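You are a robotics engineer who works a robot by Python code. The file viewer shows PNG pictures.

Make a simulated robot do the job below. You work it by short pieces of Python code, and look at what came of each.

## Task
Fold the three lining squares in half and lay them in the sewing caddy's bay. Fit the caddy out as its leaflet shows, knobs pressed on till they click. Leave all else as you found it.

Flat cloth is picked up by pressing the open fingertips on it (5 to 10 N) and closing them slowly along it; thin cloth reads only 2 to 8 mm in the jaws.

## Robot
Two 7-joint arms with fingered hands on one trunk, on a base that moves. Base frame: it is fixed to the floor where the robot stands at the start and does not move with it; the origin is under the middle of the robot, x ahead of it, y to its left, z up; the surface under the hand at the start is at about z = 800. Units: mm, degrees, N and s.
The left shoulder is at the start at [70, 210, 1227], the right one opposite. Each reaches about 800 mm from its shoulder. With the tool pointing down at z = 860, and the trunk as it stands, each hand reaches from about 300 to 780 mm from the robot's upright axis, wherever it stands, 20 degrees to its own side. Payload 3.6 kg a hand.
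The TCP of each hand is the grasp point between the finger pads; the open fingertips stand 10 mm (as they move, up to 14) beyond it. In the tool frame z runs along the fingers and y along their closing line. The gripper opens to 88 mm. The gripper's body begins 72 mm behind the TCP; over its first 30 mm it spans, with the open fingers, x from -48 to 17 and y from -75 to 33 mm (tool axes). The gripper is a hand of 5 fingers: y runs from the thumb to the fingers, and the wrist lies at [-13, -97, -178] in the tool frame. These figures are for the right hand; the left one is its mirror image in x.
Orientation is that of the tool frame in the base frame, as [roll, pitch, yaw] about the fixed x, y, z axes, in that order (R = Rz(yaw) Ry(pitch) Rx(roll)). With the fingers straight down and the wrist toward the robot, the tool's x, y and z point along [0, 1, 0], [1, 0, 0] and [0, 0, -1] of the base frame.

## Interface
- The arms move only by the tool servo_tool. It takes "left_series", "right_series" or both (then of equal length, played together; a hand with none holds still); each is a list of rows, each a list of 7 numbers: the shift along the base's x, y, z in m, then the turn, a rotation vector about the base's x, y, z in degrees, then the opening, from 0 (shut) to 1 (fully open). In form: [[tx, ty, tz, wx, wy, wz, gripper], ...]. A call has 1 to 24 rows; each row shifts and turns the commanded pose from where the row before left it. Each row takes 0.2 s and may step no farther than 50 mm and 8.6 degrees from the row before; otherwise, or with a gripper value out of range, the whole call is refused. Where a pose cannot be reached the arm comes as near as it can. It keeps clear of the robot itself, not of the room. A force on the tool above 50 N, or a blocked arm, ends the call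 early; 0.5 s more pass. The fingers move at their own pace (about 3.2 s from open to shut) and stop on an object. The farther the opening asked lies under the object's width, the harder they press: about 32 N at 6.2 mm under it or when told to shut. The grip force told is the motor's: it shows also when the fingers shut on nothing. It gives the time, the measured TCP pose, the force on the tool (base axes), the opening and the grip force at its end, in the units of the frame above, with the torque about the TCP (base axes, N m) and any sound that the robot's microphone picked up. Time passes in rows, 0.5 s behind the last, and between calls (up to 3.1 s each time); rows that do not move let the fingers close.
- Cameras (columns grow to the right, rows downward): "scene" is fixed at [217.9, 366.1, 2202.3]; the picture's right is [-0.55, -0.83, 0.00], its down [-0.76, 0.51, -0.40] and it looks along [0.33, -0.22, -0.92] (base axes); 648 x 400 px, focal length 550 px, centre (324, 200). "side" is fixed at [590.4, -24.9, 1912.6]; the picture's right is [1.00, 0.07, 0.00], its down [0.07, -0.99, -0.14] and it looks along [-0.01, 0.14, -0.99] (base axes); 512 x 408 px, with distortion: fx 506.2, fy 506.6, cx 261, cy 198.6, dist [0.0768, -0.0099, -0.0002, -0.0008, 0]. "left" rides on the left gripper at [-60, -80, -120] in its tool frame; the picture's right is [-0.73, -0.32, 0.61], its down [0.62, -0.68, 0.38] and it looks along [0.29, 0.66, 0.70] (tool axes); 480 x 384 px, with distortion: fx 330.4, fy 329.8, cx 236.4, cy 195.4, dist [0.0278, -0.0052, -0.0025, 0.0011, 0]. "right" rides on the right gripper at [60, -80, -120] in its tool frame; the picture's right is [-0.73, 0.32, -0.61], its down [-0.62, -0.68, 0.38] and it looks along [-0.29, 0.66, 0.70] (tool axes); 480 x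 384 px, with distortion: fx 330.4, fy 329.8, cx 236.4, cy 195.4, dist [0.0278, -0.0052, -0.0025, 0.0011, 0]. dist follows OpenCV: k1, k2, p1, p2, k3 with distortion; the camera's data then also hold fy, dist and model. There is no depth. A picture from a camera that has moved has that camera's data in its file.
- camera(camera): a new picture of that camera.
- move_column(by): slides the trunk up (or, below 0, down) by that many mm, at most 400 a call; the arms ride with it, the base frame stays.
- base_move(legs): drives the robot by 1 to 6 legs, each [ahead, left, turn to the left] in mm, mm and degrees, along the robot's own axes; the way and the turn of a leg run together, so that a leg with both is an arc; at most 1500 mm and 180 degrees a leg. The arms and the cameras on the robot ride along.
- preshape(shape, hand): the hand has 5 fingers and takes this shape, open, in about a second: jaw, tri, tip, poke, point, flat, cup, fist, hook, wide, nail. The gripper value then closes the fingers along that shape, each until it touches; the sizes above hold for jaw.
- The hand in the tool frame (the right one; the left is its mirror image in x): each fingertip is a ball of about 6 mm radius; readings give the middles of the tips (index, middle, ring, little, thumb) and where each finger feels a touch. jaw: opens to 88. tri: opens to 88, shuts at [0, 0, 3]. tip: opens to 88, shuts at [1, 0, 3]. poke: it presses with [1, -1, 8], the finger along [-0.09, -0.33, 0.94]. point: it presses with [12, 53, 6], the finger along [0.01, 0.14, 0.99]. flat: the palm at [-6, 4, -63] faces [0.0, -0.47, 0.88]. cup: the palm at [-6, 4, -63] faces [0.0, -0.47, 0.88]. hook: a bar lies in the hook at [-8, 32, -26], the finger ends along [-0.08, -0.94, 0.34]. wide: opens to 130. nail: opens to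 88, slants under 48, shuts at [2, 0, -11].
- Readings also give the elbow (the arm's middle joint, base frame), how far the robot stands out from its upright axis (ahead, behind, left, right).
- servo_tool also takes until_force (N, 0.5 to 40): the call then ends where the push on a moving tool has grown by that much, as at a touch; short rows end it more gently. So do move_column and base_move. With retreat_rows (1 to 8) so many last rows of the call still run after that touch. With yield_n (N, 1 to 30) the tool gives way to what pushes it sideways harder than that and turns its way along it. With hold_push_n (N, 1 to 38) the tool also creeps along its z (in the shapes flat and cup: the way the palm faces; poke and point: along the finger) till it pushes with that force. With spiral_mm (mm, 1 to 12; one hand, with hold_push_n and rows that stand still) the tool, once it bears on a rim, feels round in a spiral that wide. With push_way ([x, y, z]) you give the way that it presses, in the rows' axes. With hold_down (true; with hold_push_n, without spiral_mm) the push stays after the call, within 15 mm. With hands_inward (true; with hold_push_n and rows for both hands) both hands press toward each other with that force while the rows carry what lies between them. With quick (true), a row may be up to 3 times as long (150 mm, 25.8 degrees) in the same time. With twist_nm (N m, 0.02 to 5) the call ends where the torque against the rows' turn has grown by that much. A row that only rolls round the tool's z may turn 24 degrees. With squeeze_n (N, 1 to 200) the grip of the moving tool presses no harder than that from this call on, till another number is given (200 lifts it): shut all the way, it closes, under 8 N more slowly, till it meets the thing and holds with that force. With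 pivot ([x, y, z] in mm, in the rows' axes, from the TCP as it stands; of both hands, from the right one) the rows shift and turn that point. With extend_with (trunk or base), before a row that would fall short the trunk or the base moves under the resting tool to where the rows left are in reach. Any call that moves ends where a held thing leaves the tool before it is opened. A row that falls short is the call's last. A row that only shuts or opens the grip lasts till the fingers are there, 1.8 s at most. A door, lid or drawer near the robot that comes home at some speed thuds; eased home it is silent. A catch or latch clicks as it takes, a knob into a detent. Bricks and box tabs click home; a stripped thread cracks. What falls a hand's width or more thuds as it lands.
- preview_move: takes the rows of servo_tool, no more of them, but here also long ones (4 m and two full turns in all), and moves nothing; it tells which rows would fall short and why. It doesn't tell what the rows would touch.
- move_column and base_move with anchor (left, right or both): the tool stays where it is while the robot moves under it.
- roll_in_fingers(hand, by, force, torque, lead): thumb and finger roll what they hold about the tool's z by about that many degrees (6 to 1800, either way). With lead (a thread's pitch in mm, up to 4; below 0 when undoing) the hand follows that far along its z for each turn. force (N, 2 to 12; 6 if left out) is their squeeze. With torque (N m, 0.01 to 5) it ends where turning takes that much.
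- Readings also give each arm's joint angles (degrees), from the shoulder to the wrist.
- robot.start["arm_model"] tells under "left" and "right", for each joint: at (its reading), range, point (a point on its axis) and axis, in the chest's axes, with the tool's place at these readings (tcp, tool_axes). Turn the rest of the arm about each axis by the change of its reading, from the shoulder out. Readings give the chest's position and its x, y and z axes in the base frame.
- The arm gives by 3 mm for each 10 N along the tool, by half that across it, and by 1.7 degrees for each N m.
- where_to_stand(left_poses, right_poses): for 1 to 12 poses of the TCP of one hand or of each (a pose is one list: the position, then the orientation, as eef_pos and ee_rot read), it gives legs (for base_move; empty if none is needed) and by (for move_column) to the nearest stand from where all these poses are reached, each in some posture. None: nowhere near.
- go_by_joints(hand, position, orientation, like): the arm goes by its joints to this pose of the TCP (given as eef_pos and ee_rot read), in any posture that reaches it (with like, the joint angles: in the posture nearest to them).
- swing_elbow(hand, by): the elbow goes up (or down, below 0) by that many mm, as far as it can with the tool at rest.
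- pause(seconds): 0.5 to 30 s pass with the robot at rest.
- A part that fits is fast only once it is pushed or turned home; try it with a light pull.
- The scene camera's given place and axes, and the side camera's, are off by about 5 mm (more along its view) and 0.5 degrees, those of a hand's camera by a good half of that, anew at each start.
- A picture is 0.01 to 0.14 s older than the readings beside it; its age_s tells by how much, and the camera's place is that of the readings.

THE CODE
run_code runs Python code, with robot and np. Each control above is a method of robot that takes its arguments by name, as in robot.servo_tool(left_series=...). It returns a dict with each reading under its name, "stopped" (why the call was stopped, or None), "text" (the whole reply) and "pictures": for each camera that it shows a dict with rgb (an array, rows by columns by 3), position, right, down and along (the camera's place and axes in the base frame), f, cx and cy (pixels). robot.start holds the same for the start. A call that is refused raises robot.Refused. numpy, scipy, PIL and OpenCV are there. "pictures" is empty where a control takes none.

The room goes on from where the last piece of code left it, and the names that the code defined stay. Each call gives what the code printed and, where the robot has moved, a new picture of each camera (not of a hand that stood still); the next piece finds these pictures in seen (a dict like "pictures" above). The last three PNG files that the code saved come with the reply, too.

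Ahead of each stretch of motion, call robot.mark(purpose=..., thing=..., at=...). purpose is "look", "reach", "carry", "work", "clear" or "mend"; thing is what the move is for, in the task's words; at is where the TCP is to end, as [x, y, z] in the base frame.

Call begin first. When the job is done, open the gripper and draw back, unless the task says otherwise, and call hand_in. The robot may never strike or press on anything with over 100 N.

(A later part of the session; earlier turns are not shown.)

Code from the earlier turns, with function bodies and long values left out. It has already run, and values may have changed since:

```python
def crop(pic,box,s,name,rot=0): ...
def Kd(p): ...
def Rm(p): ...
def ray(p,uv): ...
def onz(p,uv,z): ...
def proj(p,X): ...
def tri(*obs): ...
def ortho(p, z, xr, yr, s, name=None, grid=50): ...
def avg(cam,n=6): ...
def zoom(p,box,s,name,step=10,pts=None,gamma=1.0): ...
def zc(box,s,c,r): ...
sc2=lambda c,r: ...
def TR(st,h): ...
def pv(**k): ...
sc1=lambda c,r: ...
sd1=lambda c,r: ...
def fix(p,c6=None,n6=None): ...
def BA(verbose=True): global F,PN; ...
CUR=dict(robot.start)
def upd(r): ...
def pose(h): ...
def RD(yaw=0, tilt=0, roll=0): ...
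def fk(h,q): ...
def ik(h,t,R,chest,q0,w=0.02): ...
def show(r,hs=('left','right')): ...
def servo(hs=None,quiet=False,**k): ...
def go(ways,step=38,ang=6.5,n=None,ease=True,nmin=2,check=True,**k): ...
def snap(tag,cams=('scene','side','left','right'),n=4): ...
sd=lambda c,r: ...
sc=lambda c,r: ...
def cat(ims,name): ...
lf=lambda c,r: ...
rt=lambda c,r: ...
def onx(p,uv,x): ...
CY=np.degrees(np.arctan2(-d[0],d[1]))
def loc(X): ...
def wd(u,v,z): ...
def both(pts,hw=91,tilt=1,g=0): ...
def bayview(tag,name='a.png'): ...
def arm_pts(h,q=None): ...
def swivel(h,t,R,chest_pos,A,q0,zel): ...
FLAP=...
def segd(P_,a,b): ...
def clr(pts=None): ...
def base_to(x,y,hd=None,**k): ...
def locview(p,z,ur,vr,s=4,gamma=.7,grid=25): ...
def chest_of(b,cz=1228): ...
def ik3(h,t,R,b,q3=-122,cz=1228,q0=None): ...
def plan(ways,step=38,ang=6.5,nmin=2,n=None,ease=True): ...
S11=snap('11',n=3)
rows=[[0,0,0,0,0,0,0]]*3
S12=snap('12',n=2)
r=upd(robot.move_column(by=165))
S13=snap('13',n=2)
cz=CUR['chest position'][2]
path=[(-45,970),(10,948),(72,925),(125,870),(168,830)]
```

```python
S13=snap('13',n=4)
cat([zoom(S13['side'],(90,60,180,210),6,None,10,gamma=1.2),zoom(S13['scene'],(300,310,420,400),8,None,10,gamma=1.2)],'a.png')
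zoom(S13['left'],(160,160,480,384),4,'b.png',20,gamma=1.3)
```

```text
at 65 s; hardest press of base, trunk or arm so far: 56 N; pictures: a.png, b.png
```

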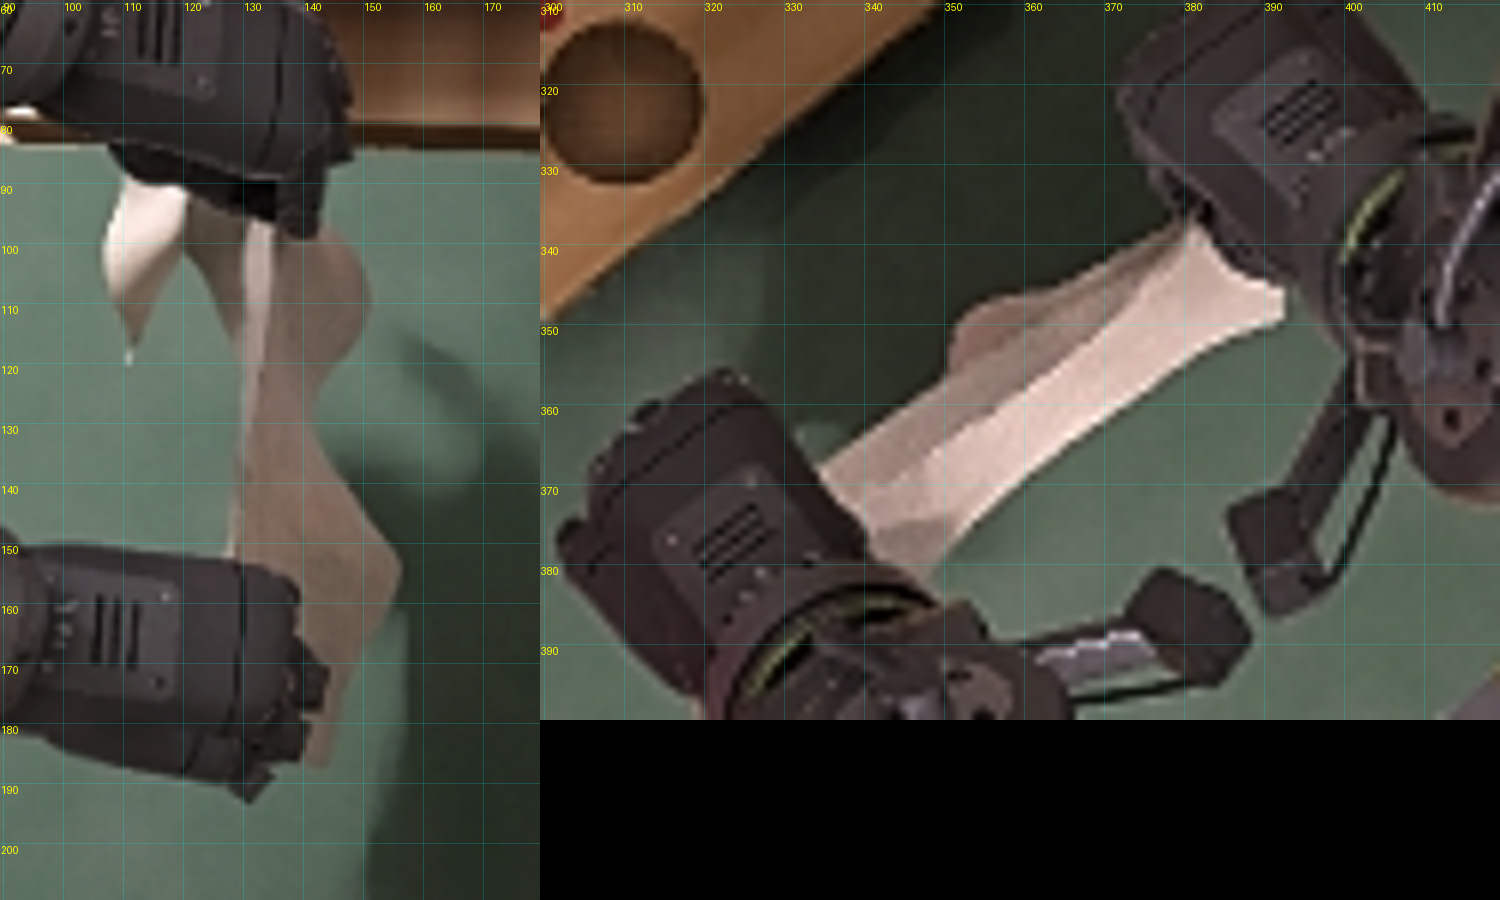

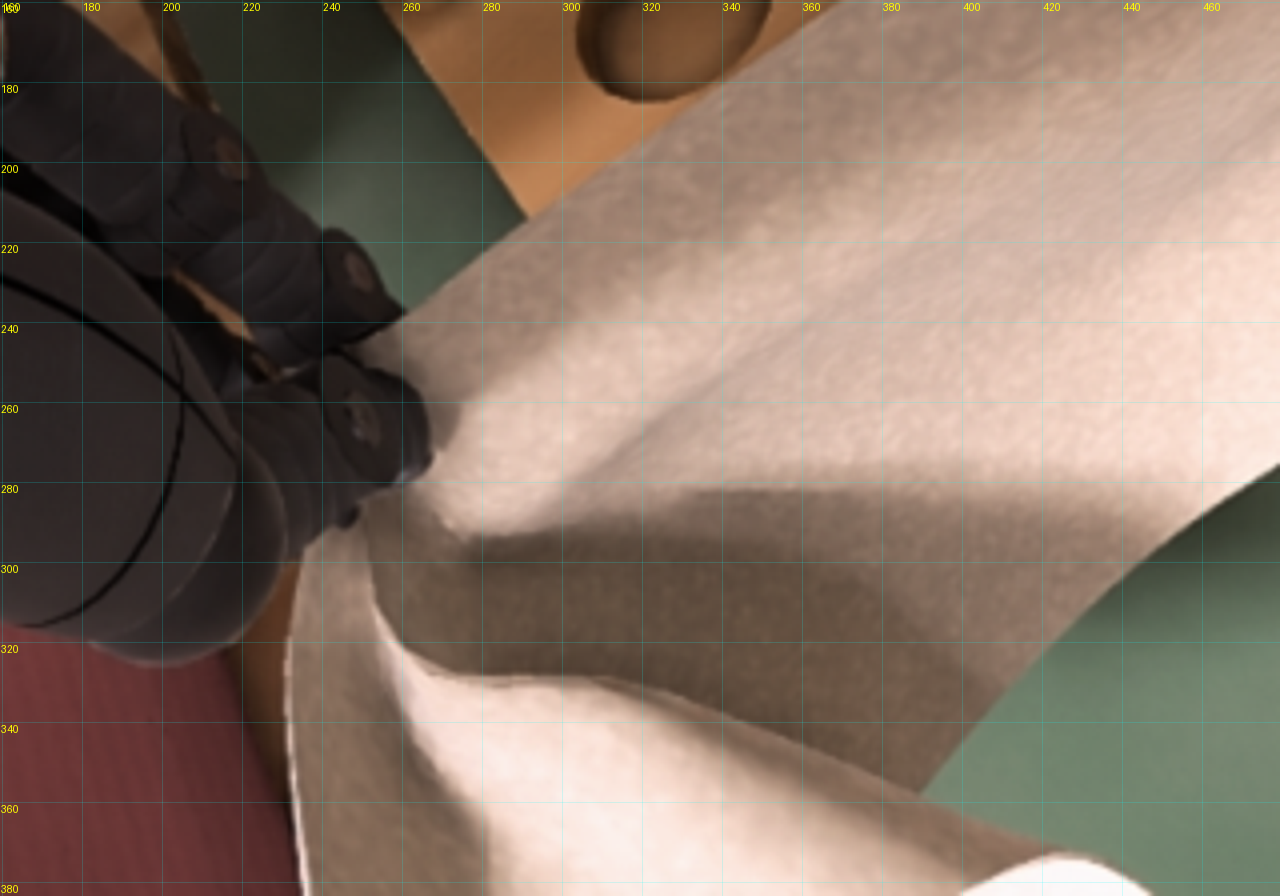

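```python
robot.mark(purpose='mend',thing='cream lining square',at=[337,110,972])
r=servo(left_series=[[0,0,0,0,0,0,0]]*3,squeeze_n=1.5); print(CUR['left_fingertips'])
r=servo(hs=('left','right'),right_series=[[0,-.003,0,0,0,0,0]]*5); print(CUR['left_fingertips'])
S14=snap('14',n=2)
cat([zoom(S14['side'],(90,60,180,210),6,None,10,gamma=1.2),zoom(S14['left'],(160,160,480,384),4,None,20,gamma=1.3)],'a.png')
```

```text
t 66.6 stopped: None chest [-25.0, 53.2, 1390.6] base [-27.8, 50.5, 5.8]
  left [330.8, 299.5, 972.1] [179.2, 0.1, 92.0] F [-0.1, -0.8, -0.5] M [0.02, -0.05, 0.03] w 0.0 gf 1.9 elb [155.0, 534.0, 1319.0] q [71.4, 59.4, -125.1, 126.5, 1.8, -59.4, 103.1]
   left_mean force : [-0.17, -0.59, -0.69]
   right_mean force : [0.69, 0.78, 1.01]
   left joints allow a turn about the tool's z of : [50.0, -40.0]
   hardest press of base, trunk or arm so far : 56 N
   stops so far : 1
[[-5.2, 3.1, 3.8], [9.2, -5.9, 1.7], [22.6, -0.6, 1.5], [35.3, -0.4, -10.2], [-2.6, -8.4, 2.1]]
t 68.2 stopped: None chest [-25.0, 52.9, 1390.5] base [-27.8, 50.5, 5.8]
  left [330.9, 298.2, 972.3] [179.2, 0.1, 92.0] F [-0.2, -4.2, -0.5] M [0.0, -0.05, 0.03] w 0.0 gf 1.6 elb [156.0, 534.0, 1318.0] q [71.4, 59.3, -125.1, 126.6, 1.8, -59.5, 103.2]
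  right [335.6, 131.6, 972.7] [179.3, -0.1, 92.1] F [0.3, 5.0, 1.1] M [-0.1, 0.16, -0.08] w 0.0 gf 31.5 elb [357.0, -86.0, 1325.0] q [81.3, -2.3, -131.4, 108.6, 34.6, -81.2, 137.6]
   right joints allow a turn about the tool's z of : [50.0, -360.0]
   hardest press of base, trunk or arm so far : 56 N
   stops so far : 1
[[-6.6, -0.3, 3.1], [8.4, -3.2, 4.5], [22.6, -0.6, 1.5], [35.3, -0.4, -10.2], [-2.6, -11.8, 3.0]]
at 69 s; hardest press of base, trunk or arm so far: 56 N; pictures: scene, right, side, a.png
```

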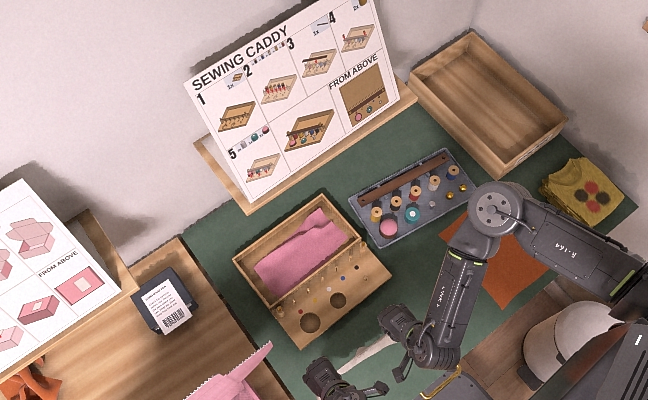

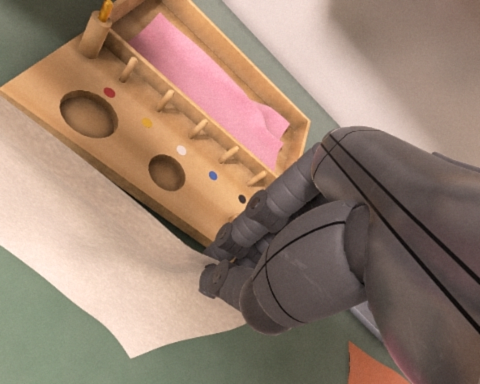

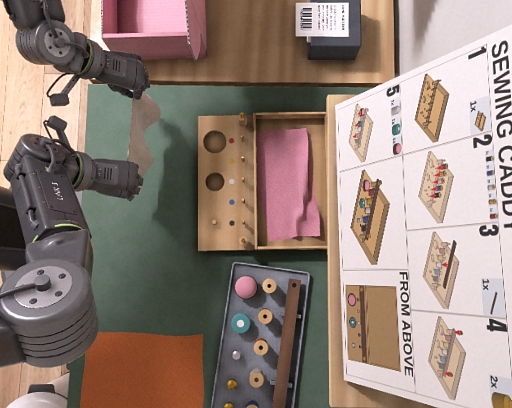

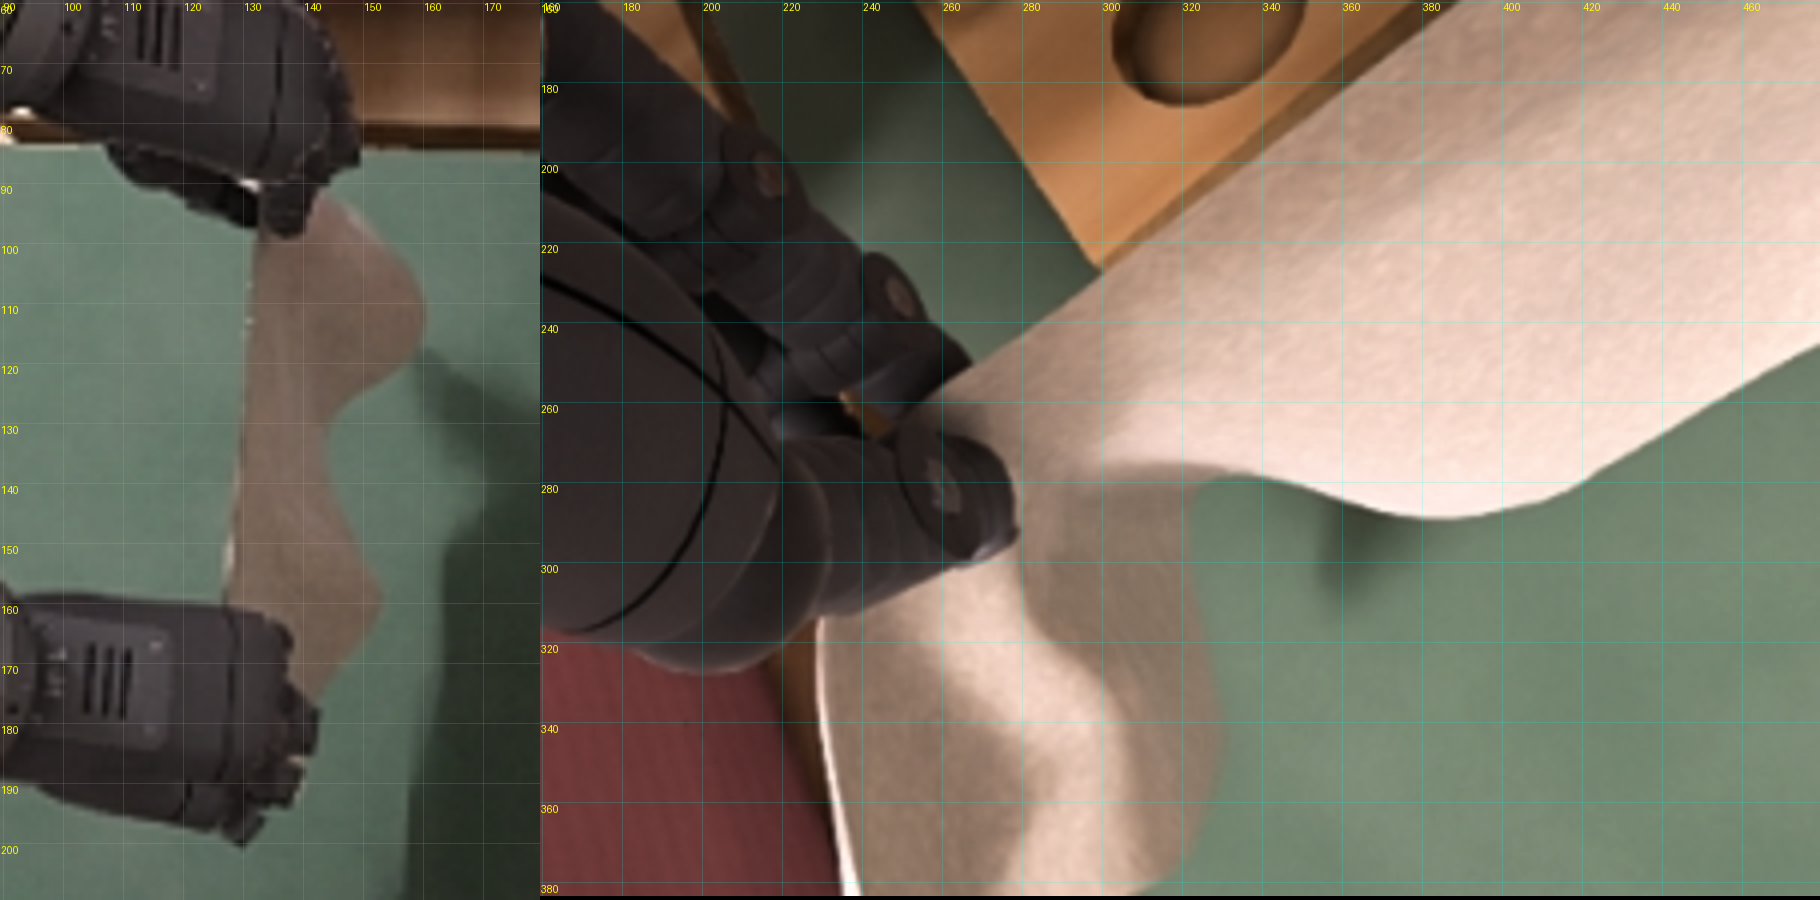

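```python
robot.mark(purpose='mend',thing='cream lining square',at=[337,110,972])
r=servo(hs=('left','right'),right_series=[[0,-.0025,0,0,0,0,0]]*4); print(CUR['left_fingertips'])
S15=snap('15',n=2)
cat([zoom(S15['side'],(90,60,180,210),6,None,10,gamma=1.2),zoom(S15['left'],(160,160,480,384),4,None,20,gamma=1.0)],'a.png')
```

```text
t 70.3 stopped: None chest [-25.0, 53.1, 1390.5] base [-27.8, 50.5, 5.8]
  left [330.9, 299.1, 972.2] [179.2, 0.1, 92.0] F [-0.1, -2.3, -0.7] M [-0.03, -0.04, 0.01] w 0.0 gf 1.4 elb [156.0, 534.0, 1319.0] q [71.5, 59.4, -125.1, 126.6, 1.8, -59.4, 103.1]
  right [335.6, 121.6, 972.7] [179.3, 0.0, 92.1] F [-0.4, 2.9, 0.6] M [-0.06, 0.04, -0.05] w 0.0 gf 32.0 elb [359.0, -94.0, 1326.0] q [81.6, -0.9, -132.0, 110.2, 33.7, -81.3, 138.0]
   right joints allow a turn about the tool's z of : [50.0, -360.0]
   hardest press of base, trunk or arm so far : 56 N
   stops so far : 1
[[-6.6, -0.3, 3.1], [8.4, -3.2, 4.5], [22.6, -0.6, 1.5], [35.3, -0.4, -10.2], [-0.7, -11.6, 2.6]]
at 71 s; hardest press of base, trunk or arm so far: 56 N; pictures: scene, right, side, a.png
```

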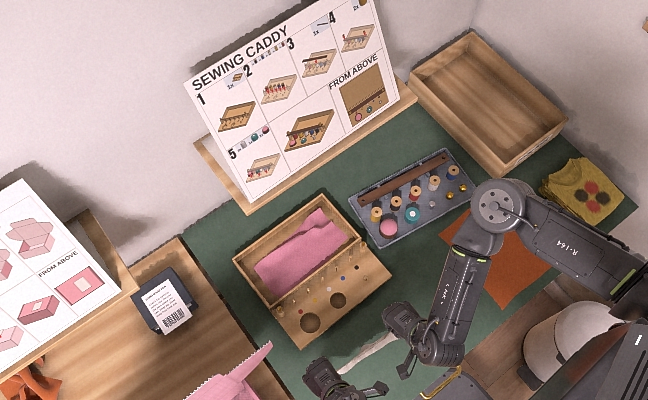

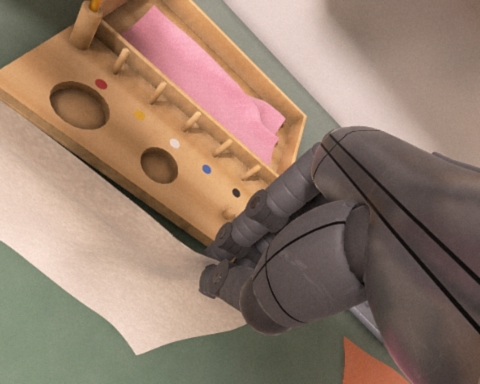

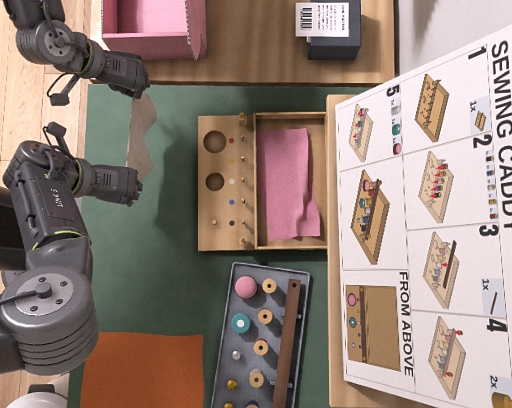

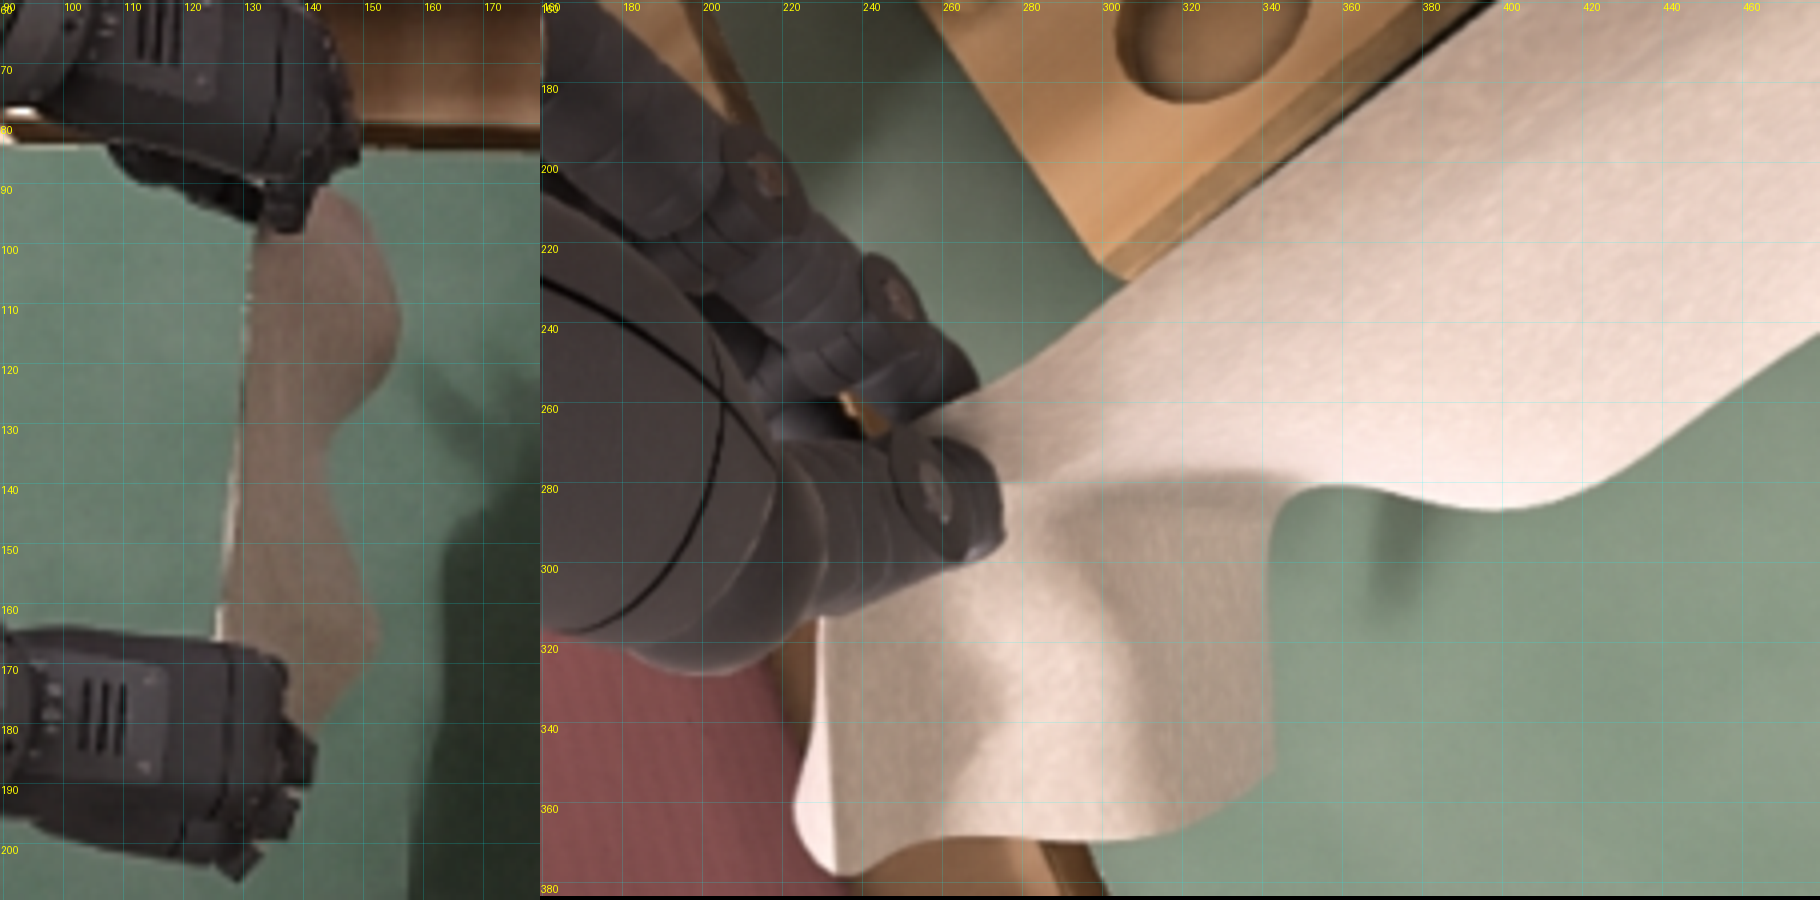

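```python
def ontool(p,uv,axis,val):
    q=fix(p); t,R=p['tool']; o,v=ray(q,uv); o=R.T@(o-t); v=R.T@v; return o+v*(val-o[axis])/v[axis]
for nm,p,uvs in (('13',S13['left'],[(260,238),(300,208),(340,178)]),('14',S14['left'],[(250,262),(268,250),(300,228),(340,196)]),('15',S15['left'],[(252,264),(270,256),(300,234),(340,203)])):
    print(nm,[ontool(p,uv,1,-6) for uv in uvs])
print([ontool(S15['left'],uv,2,z) for uv in [(235,378),(342,350)] for z in (40,70,100)])
zoom(S15['right'],(120,180,340,384),4,'a.png',20)
```

```text
13 [array([-19.3,  -6. , -16.8]), array([-39.2,  -6. , -16.1]), array([-57.5,  -6. , -15.5])]
14 [array([-5.6, -6. , -6.1]), array([-15.1,  -6. ,  -5.1]), array([-31.5,  -6. ,  -3.7]), array([-52. ,  -6. ,  -4.7])]
15 [array([-5.2, -6. , -4.3]), array([-12.9,  -6. ,  -0.7]), array([-29.4,  -6. ,  -0.3]), array([-50.1,  -6. ,  -0.9])]
[array([ 51.8, -27.6,  40. ]), array([ 73. , -18.1,  70. ]), array([ 94.1,  -8.6, 100. ]), array([ -8.1, -42.1,  40. ]), array([  1.7, -35.3,  70. ]), array([ 11.6, -28.5, 100. ])]
at 71 s; hardest press of base, trunk or arm so far: 56 N; pictures: a.png
```

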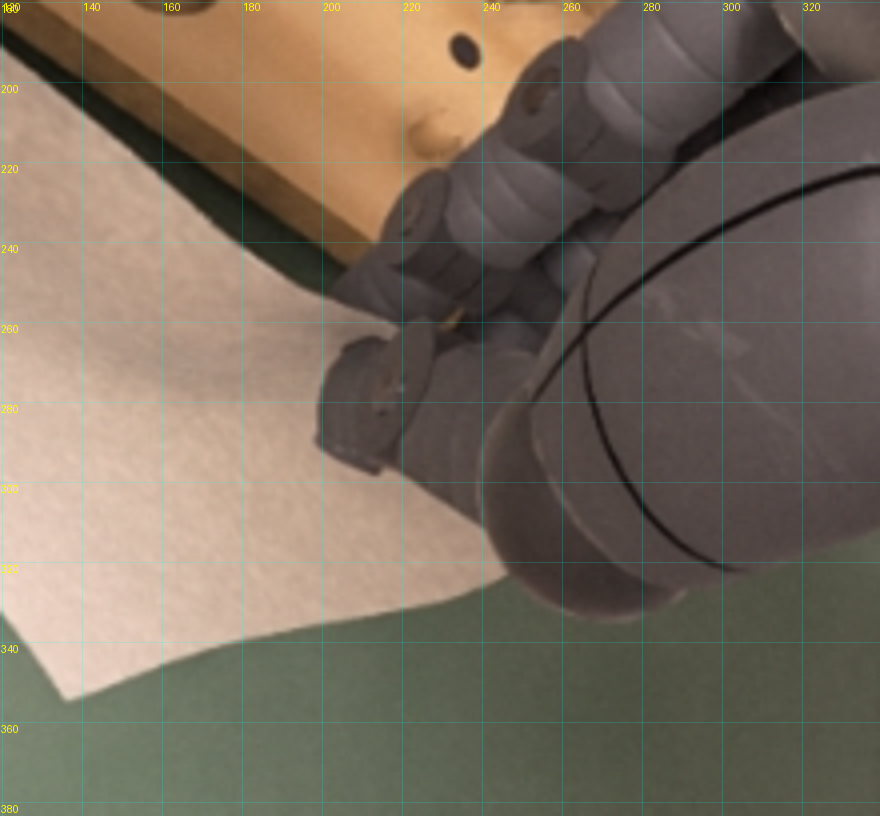

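```python
t,R=S15['left']['tool']
cand=[R@ontool(S15['left'],(235,378),2,z)+t for z in (20,40,60,80,100)]; print(np.array(cand))
print('right corner',[ontool(S15['right'],(135.5,354),2,z) for z in (80,100,120)])
cat([zoom(S15['side'],(90,30,190,130),8,None,10,pts=proj(fix(S15['side']),cand),gamma=.7),zoom(S15['scene'],(270,330,370,400),8,None,10,pts=proj(fix(S15['scene']),cand),gamma=.7)],'a.png')
zoom(S15['left'],(0,0,480,384),3,'b.png',20)
```

```text
[[295.9 335.6 951.7]
 [302.  349.9 931.7]
 [308.2 364.2 911.8]
 [314.3 378.4 891.9]
 [320.4 392.7 871.9]]
right corner [array([-10.4, -34.4,  80. ]), array([-17.4, -30. , 100. ]), array([-24.3, -25.7, 120. ])]
at 71 s; hardest press of base, trunk or arm so far: 56 N; pictures: a.png, b.png
```

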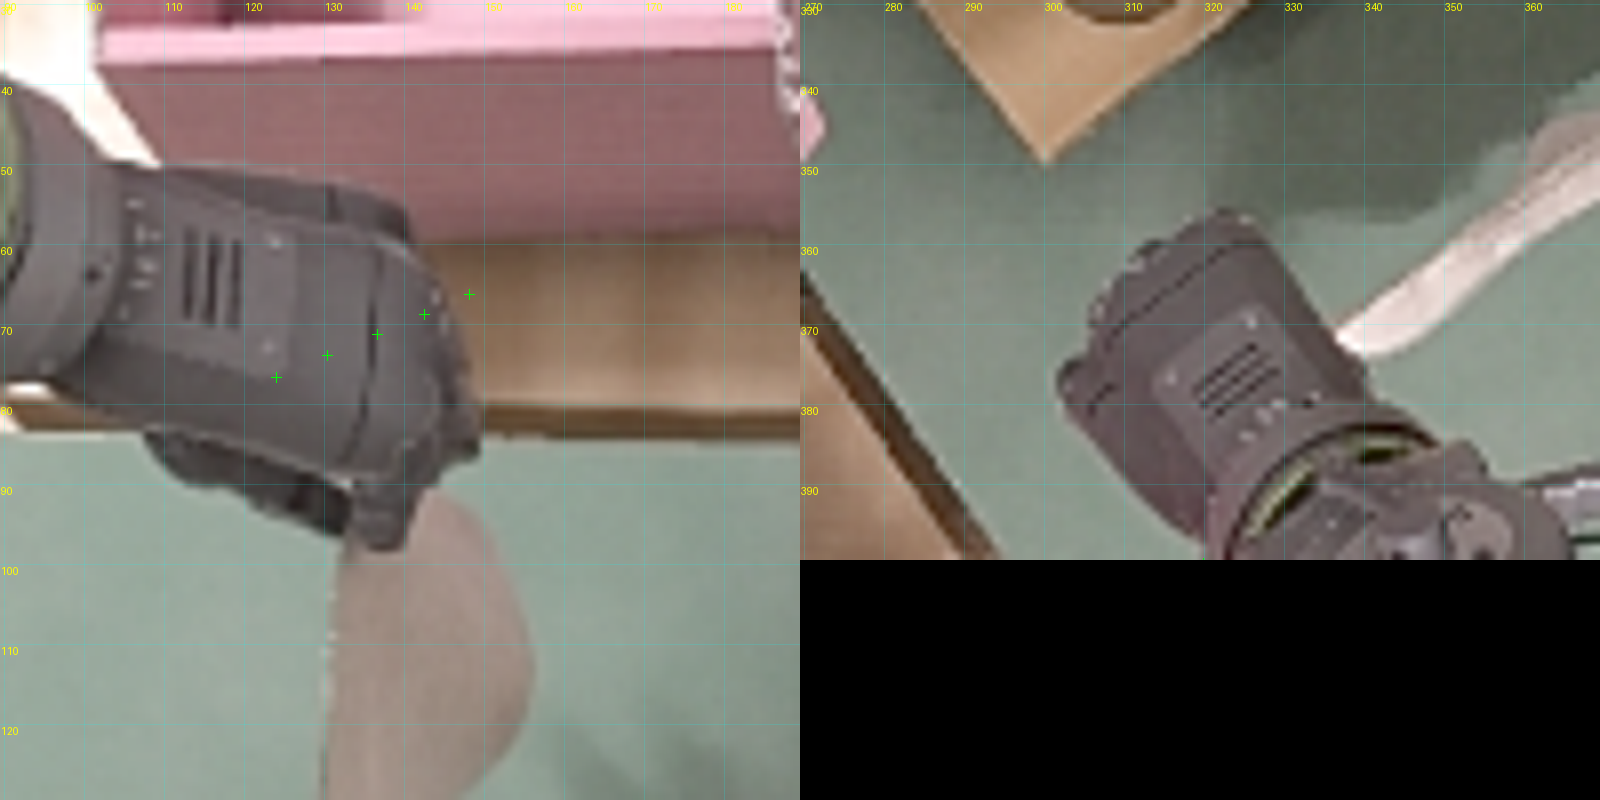

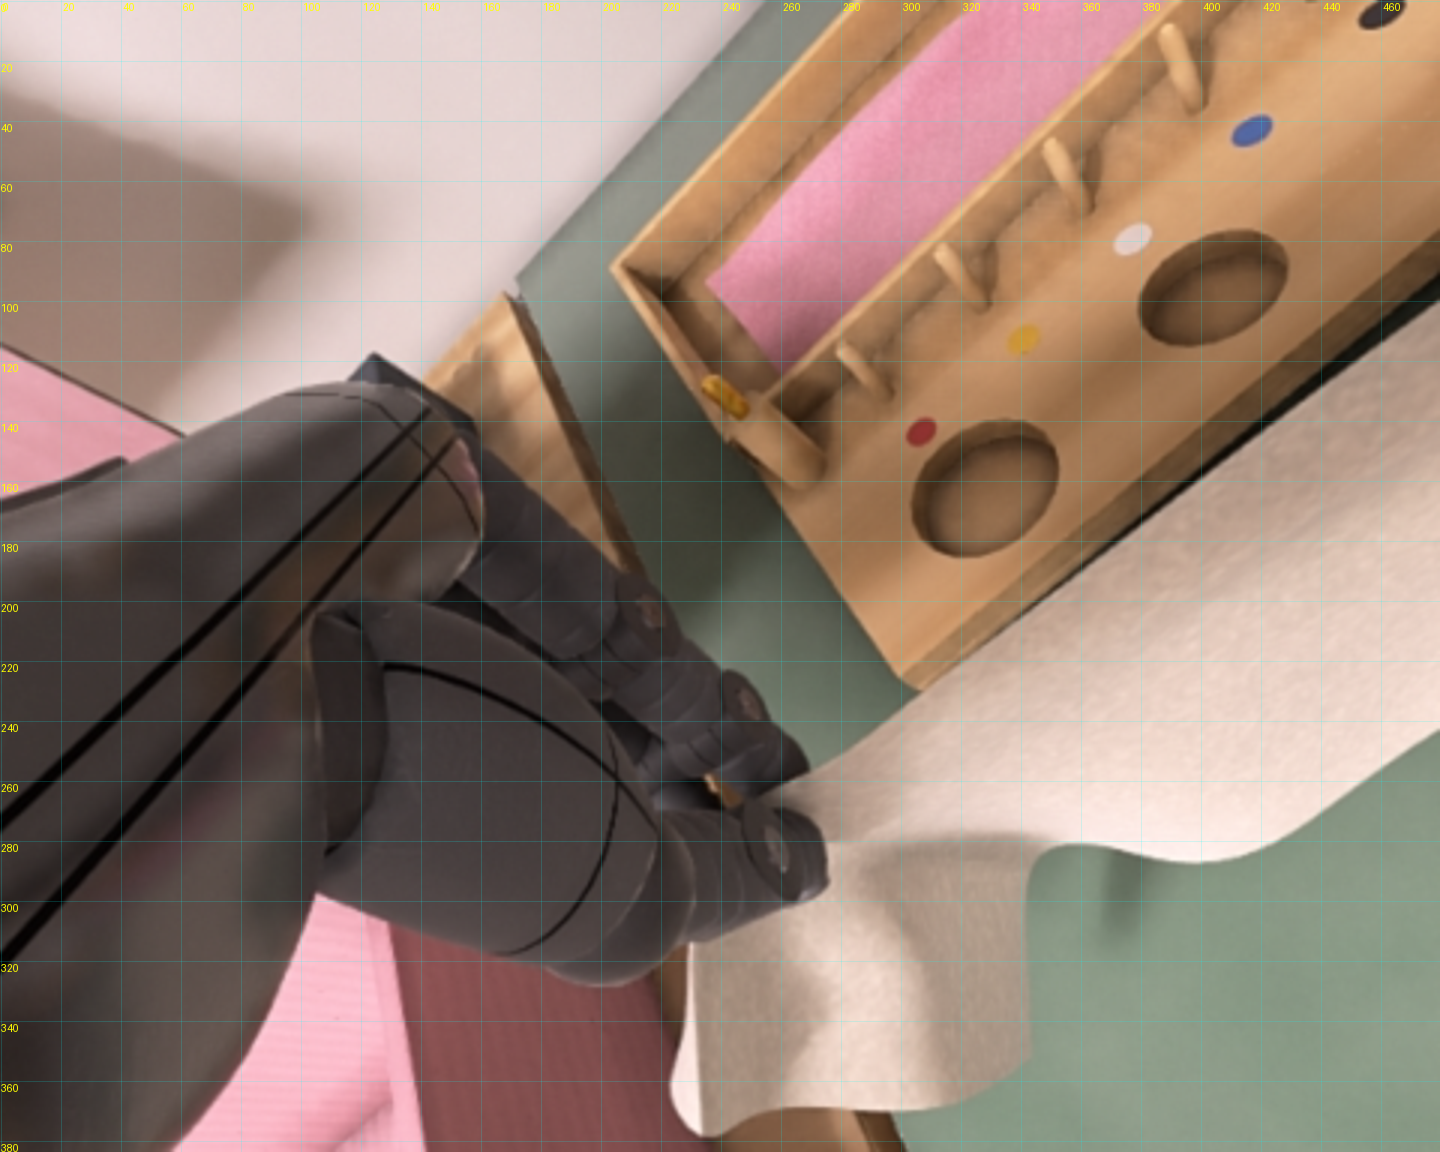

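```python
robot.mark(purpose='carry',thing='cream lining square',at=[325,223,960])
r=servo(left_series=[[0,0,0,0,0,0,0]]*2,squeeze_n=200)
RL=RD(CY-15,1,15)
ways={'left':[((322,223,962),RL,0)],'right':[((337,48.5,962),RD(CY,1,2),0)]}
r=go(ways,step=20,ang=4)
S16=snap('16',n=2)
cat([zoom(S16['side'],(90,90,190,250),5,None,10,gamma=1.0),zoom(S16['left'],(160,160,480,384),3.5,None,20,gamma=1.0)],'a.png')
```

```text
t 72.3 stopped: None chest [-25.0, 53.1, 1390.5] base [-27.8, 50.5, 5.8]
  left [330.8, 298.9, 972.1] [179.2, 0.1, 92.0] F [-0.2, -2.7, -0.5] M [-0.02, -0.04, 0.01] w 0.0 gf 31.9 elb [156.0, 534.0, 1318.0] q [71.4, 59.4, -125.1, 126.6, 1.8, -59.5, 103.1]
   left_mean force : [-0.26, -2.94, -0.45]
   right_mean force : [-0.32, 3.27, 0.67]
   left joints allow a turn about the tool's z of : [50.0, -60.0]
   hardest press of base, trunk or arm so far : 56 N
   stops so far : 1
t 74.6 stopped: None chest [-24.9, 52.2, 1390.7] base [-27.8, 50.5, 5.8]
  left [322.3, 222.1, 962.5] [179.1, -14.7, 79.8] F [0.6, -4.0, 0.2] M [-0.03, 0.06, 0.09] w 0.0 gf 31.8 elb [230.0, 462.0, 1278.0] q [67.6, 38.6, -125.1, 125.4, 3.7, -80.8, 94.5]
  right [336.1, 48.3, 962.4] [179.0, -1.9, 94.7] F [-0.1, 4.0, 0.7] M [-0.03, 0.13, -0.04] w 0.0 gf 31.8 elb [360.0, -178.0, 1314.0] q [79.1, 14.5, -135.7, 119.8, 18.4, -80.3, 136.2]
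   left joints allow a turn about the tool's z of : [60.0, 0.0]
   right joints allow a turn about the tool's z of : [40.0, -360.0]
   hardest press of base, trunk or arm so far : 56 N
   stops so far : 1
at 75 s; hardest press of base, trunk or arm so far: 56 N; pictures: scene, right, left, side, a.png
```

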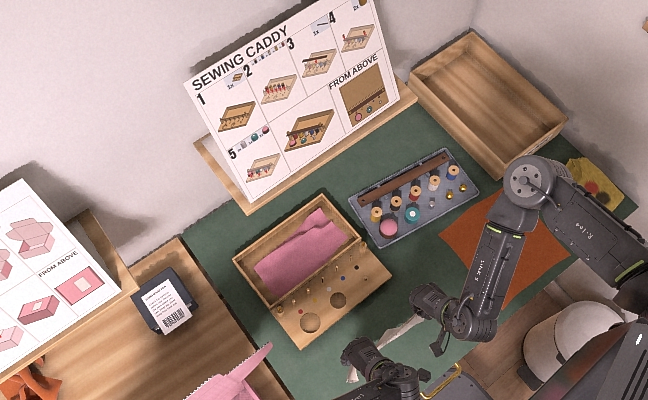

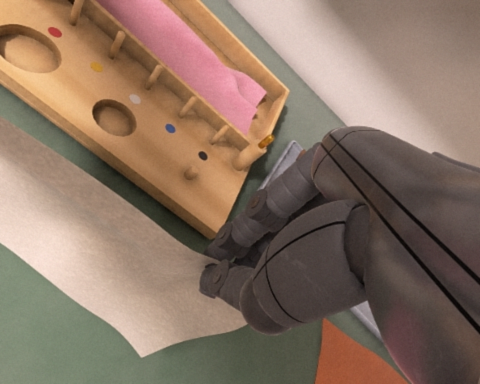

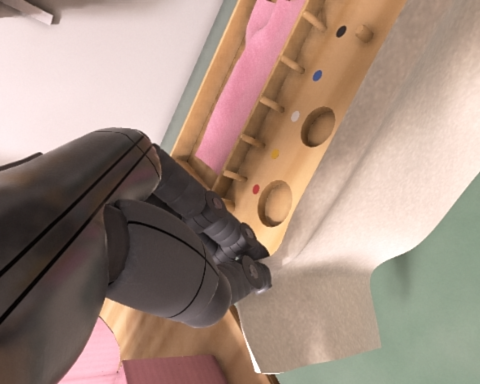

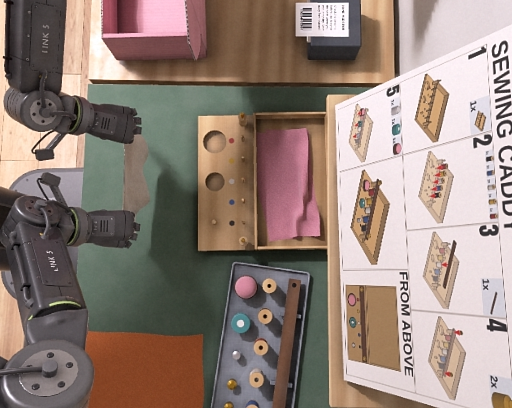

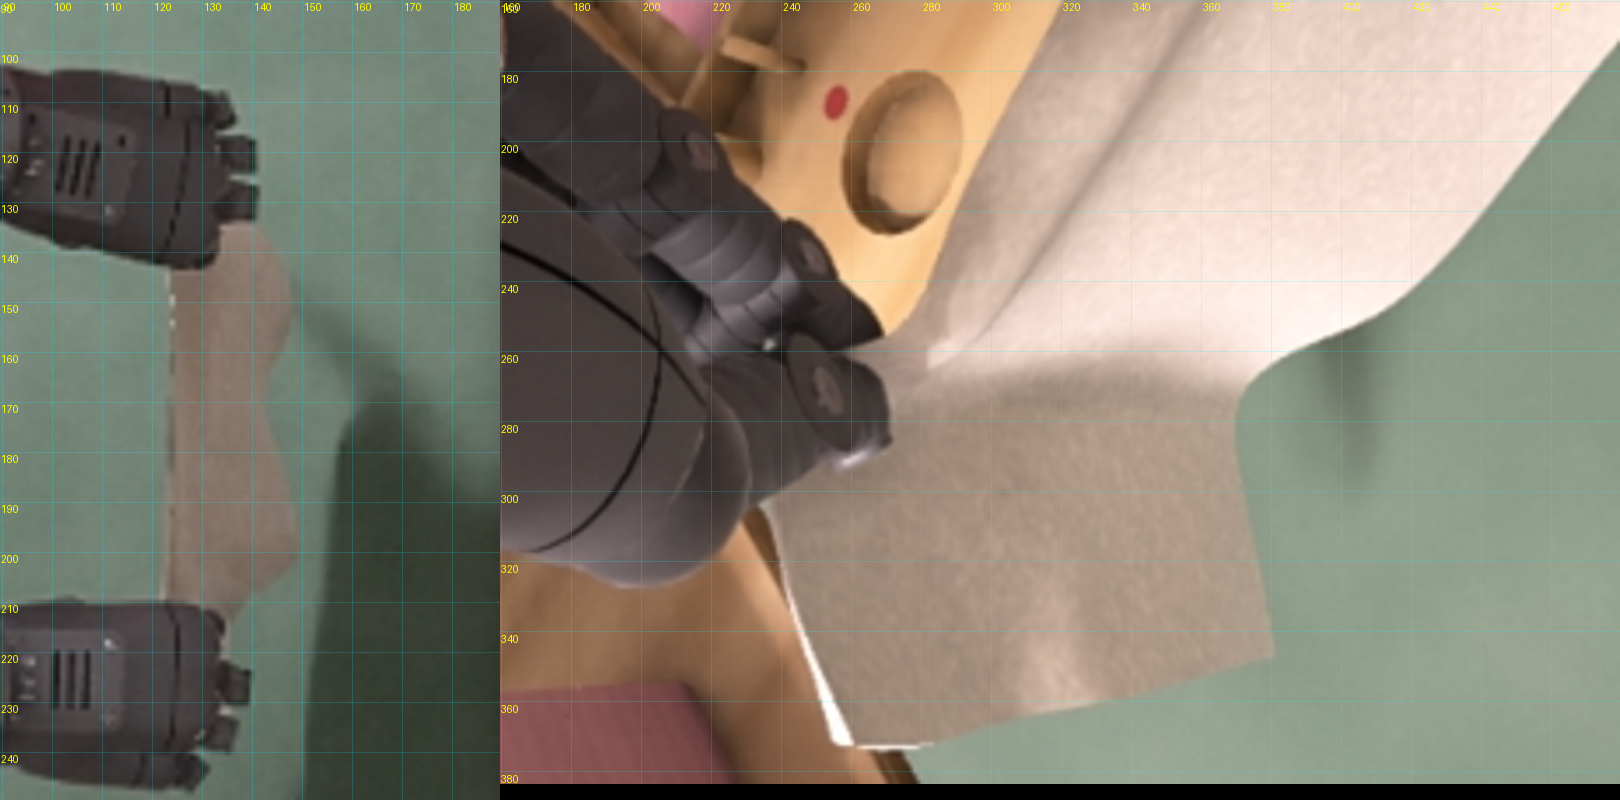

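```python
print(loc(pose('left')[0]),loc(pose('right')[0]))
for b in [(132,70,5.8),(150,70,5.8)]:
    print(b,[float(clr(ik3('left',wd(u,79,z),RD(CY-15,tl,15),b,-122,1390)[2])) for u,z,tl in [(-26,962,1),(10,945,1),(80,915,1),(115,885,3),(145,858,5),(186,838,7)]],
      ik3('left',wd(188,79,838),RD(CY-15,7,15),b,-122,1390)[:2],ik3('right',wd(188,-96,838),RD(CY,7,2),b,-120,1390)[:2])
robot.mark(purpose='carry',thing='cream lining square',at=wd(184,79,837).tolist())
r=base_to(142,70); print('clearance',clr(),loc(pose('left')[0]),loc(pose('right')[0]))
def both2(pts,vl=79,vr=-95,g=0):
    return {'left':[(wd(p[0],vl,p[1]),RD(CY-15,p[2],15),g) for p in pts],'right':[(wd(p[0],vr,p[1]),RD(CY,p[2],2),g) for p in pts]}
if r['stopped'] is None:
    r=go(both2([(8,942,1),(45,933,1),(85,914,1),(120,888,3)]),step=20); print('clearance',clr())
```

```text
[-186.6   71.8  962.5] [-187.8 -102.6  962.4]
(132, 70, 5.8) [119.0, 108.0, 94.0, 84.0, 79.0, 81.0] (array([  58.9,   15.5, -122. ,   55.2,    4.8,  -34.8,   95.2]), np.float64(4.698335115288662e-13)) (array([  56.7,    4.1, -120. ,   46.6,   14.5,  -36.9,  110.7]), np.float64(2.0929222432551737e-13))
(150, 70, 5.8) [132.0, 105.0, 93.0, 84.0, 81.0, 85.0] (array([  59. ,   18.1, -122. ,   61.3,    2.4,  -38.5,   96.7]), np.float64(4.660225994493083e-13)) (array([  56.9,    6.4, -120. ,   53.3,   11.8,  -41.2,  113.3]), np.float64(5.183134447776564e-13))
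t 80.5 stopped: stopped in leg 1: the robot was blocked (the scanner: something stands in the base's way); the commanded pose is now the measured one chest [118.8, 68.5, 1390.7] base [110.7, 64.1, 6.1]
  left [464.7, 238.6, 963.9] [179.0, -15.0, 80.1] F [0.0, -2.8, -0.1] M [0.01, -0.01, 0.08] w 0.0 gf 32.3 elb [373.0, 479.0, 1278.0] q [67.6, 38.4, -125.0, 125.7, 3.9, -81.5, 94.4]
  right [479.9, 65.8, 962.0] [179.0, -1.9, 94.8] F [0.4, 2.7, 1.1] M [-0.05, 0.18, -0.01] w 0.0 gf 31.8 elb [504.0, -160.0, 1313.0] q [79.1, 14.5, -135.7, 119.7, 18.4, -80.3, 136.1]
   hardest press of base, trunk or arm so far : 56 N
   stops so far : 2
   stopped in leg 1 : the robot was blocked (the scanner: something stands in the base's way); the commanded pose is now the measured one
clearance 130.0 [-43.4  76.  963.9] [-43.  -97.4 962. ]
at 81 s; hardest press of base, trunk or arm so far: 56 N; pictures: scene, right, left, side
```

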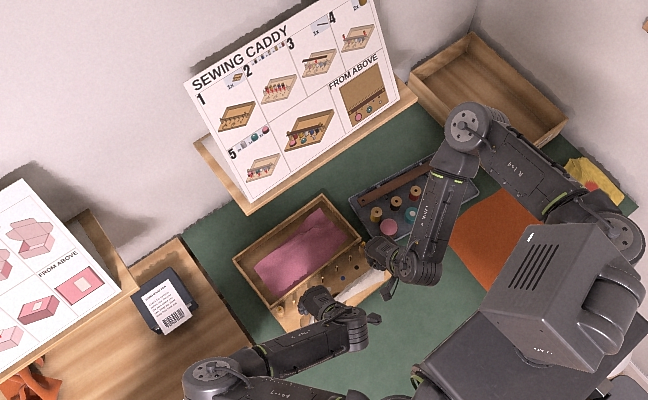

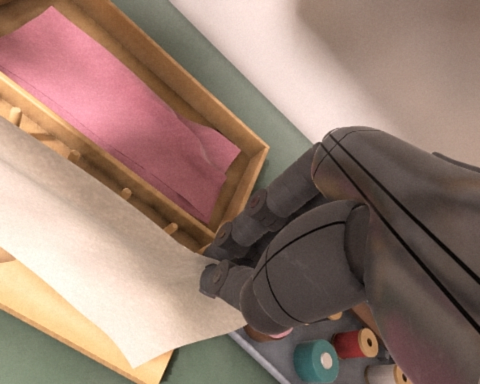

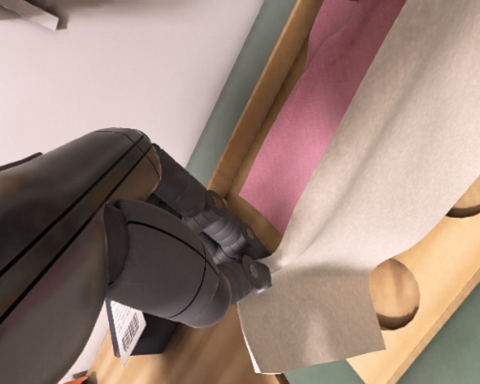

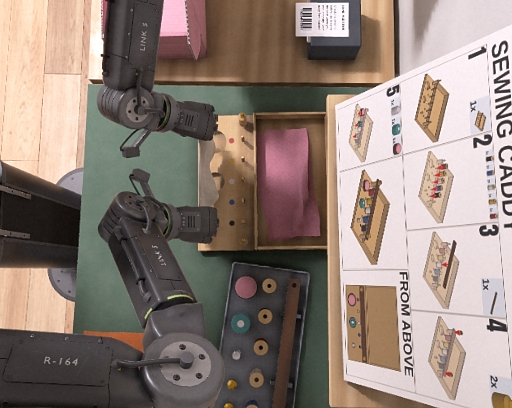

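```python
b=CUR['robot x, y, heading']; print(b)
for yw,rl in((-15,15),(0,15),(0,8),(10,10)):
  for q3 in (-125,-135,-145):
    o=[ik3('left',wd(u,79,z),RD(CY+yw,1,rl),b,q3,1390) for u,z in [(-43,963),(10,945),(80,915),(115,885),(145,858),(186,838)]]
    print(yw,rl,q3,[float(clr(a[2])) for a in o],o[-1][0].round(0),round(o[-1][1],1),o[0][0].round(0),round(o[0][1],1),o[0][2][3])
print(ik3('right',wd(188,-96,838),RD(CY,1,2),b,-120,1390)[:2])
```

```text
[110.7, 64.1, 6.1]
-15 15 -125 [134.0, 115.0, 99.0, 93.0, 93.0, 94.0] [  60.   10. -125.   44.   26.  -28.   80.] 0.0 [  68.   40. -125.  124.    4.  -78.   93.] 0.0 [ 363.3  479.3 1283.3]
-15 15 -135 [138.0, 122.0, 109.0, 106.0, 106.0, 107.0] [  63.    7. -135.   44.   29.  -26.   87.] 0.0 [  77.   34. -135.  124.    7.  -78.  103.] 0.0 [ 391.5  459.6 1310.2]
-15 15 -145 [138.0, 125.0, 119.0, 117.0, 118.0, 120.0] [  66.    4. -145.   44.   31.  -24.   95.] 0.0 [  84.   26. -145.  124.    9.  -76.  114.] 0.0 [ 420.5  427.3 1340.4]
0 15 -125 [153.0, 126.0, 116.0, 110.0, 106.0, 105.0] [  59.    5. -125.   38.   35.  -37.   84.] 0.0 [  87.   17. -146.  122.   23.  -81.  129.] 0.2 [ 441.3  385.8 1350.4]
0 15 -135 [153.0, 138.0, 129.0, 125.0, 123.0, 117.0] [  62.    2. -135.   38.   41.  -35.   89.] 0.0 [  87.   17. -146.  122.   23.  -81.  129.] 0.1 [ 441.6  385.3 1350.6]
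0 15 -145 [153.0, 143.0, 142.0, 139.0, 136.0, 129.0] [  64.   -0. -145.   38.   47.  -32.   93.] 0.0 [  87.   17. -147.  122.   23.  -81.  129.] 0.0 [ 441.8  384.8 1350.8]
0 8 -125 [139.0, 118.0, 105.0, 100.0, 99.0, 99.0] [  60.    8. -125.   42.   34.  -31.   89.] 0.0 [  72.   37. -128.  124.   10.  -81.  111.] 0.1 [ 376.8  469.7 1293.4]
0 8 -135 [139.0, 126.0, 116.0, 113.0, 112.0, 111.0] [  63.    6. -135.   42.   38.  -29.   95.] 0.0 [  78.   33. -135.  124.   13.  -80.  118.] 0.0 [ 397.3  453.5 1314.3]
0 8 -145 [139.0, 126.0, 126.0, 125.0, 125.0, 124.0] [  66.    3. -145.   42.   42.  -27.  101.] 0.0 [  86.   24. -145.  124.   16.  -77.  129.] 0.0 [ 425.4  420.  1345.6]
10 10 -125 [152.0, 128.0, 120.0, 114.0, 109.0, 109.0] [  59.    4. -125.   36.   40.  -38.   90.] 0.0 [  87.   18. -145.  122.   27.  -81.  137.] 0.2 [ 439.8  389.6 1350. ]
10 10 -135 [152.0, 141.0, 133.0, 129.0, 126.0, 120.0] [  62.    2. -135.   36.   47.  -36.   94.] 0.0 [  87.   18. -145.  122.   27.  -81.  137.] 0.1 [ 440.   389.2 1350.2]
10 10 -145 [152.0, 142.0, 146.0, 143.0, 140.0, 131.0] [  64.   -1. -145.   36.   54.  -34.   98.] 0.0 [  87.   18. -145.  122.   27.  -81.  138.] 0.0 [ 440.2  388.9 1350.4]
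(array([  56.2,   -2.4, -120. ,   30. ,   38.5,  -27.3,   88.5]), np.float64(2.763803908798968e-13))
at 81 s; hardest press of base, trunk or arm so far: 56 N; pictures: none, as the robot has not moved
```

```python
def both2(pts,vl=79,vr=-95,g=0):
    return {'left':[(wd(p[0],vl,p[1]),RD(CY+p[2],1,p[3]),g) for p in pts],'right':[(wd(p[0],vr,p[1]),RD(CY,1,p[4]),g) for p in pts]}
robot.mark(purpose='carry',thing='cream lining square',at=wd(184,79,837).tolist())
r=go(both2([(5,943,-14,15,3),(45,933,-10,14,4),(85,914,-6,13,5),(120,890,-4,12,5)]),step=20); print('clearance',clr())
S17=snap('17',('left','right'),2)
cat([zoom(S17['left'],(160,0,480,384),2.5,None,0,gamma=1),zoom(S17['right'],(0,0,320,384),2.5,None,0,gamma=1)],'b.png')
```

```text
t 83.9 stopped: None chest [119.9, 68.3, 1391.4] base [110.7, 64.1, 6.1]
  left [627.2, 255.6, 889.1] [179.0, -11.7, 90.9] F [-0.3, -0.6, 0.4] M [0.01, 0.02, 0.01] w 0.0 gf 31.5 elb [404.0, 419.0, 1254.0] q [64.1, 25.5, -116.3, 82.0, 17.2, -55.7, 91.6]
  right [641.9, 82.4, 889.8] [178.8, -5.0, 95.1] F [0.2, 0.8, 1.0] M [-0.09, 0.11, 0.0] w 0.0 gf 32.3 elb [486.0, -163.0, 1263.0] q [67.9, 15.4, -123.5, 78.5, 19.4, -48.5, 115.1]
   left joints allow a turn about the tool's z of : [50.0, -30.0]
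   right joints allow a turn about the tool's z of : [90.0, -110.0]
   hardest press of base, trunk or arm so far : 56 N
   stops so far : 2
clearance 94.0
at 84 s; hardest press of base, trunk or arm so far: 56 N; pictures: scene, right, left, side, b.png
```

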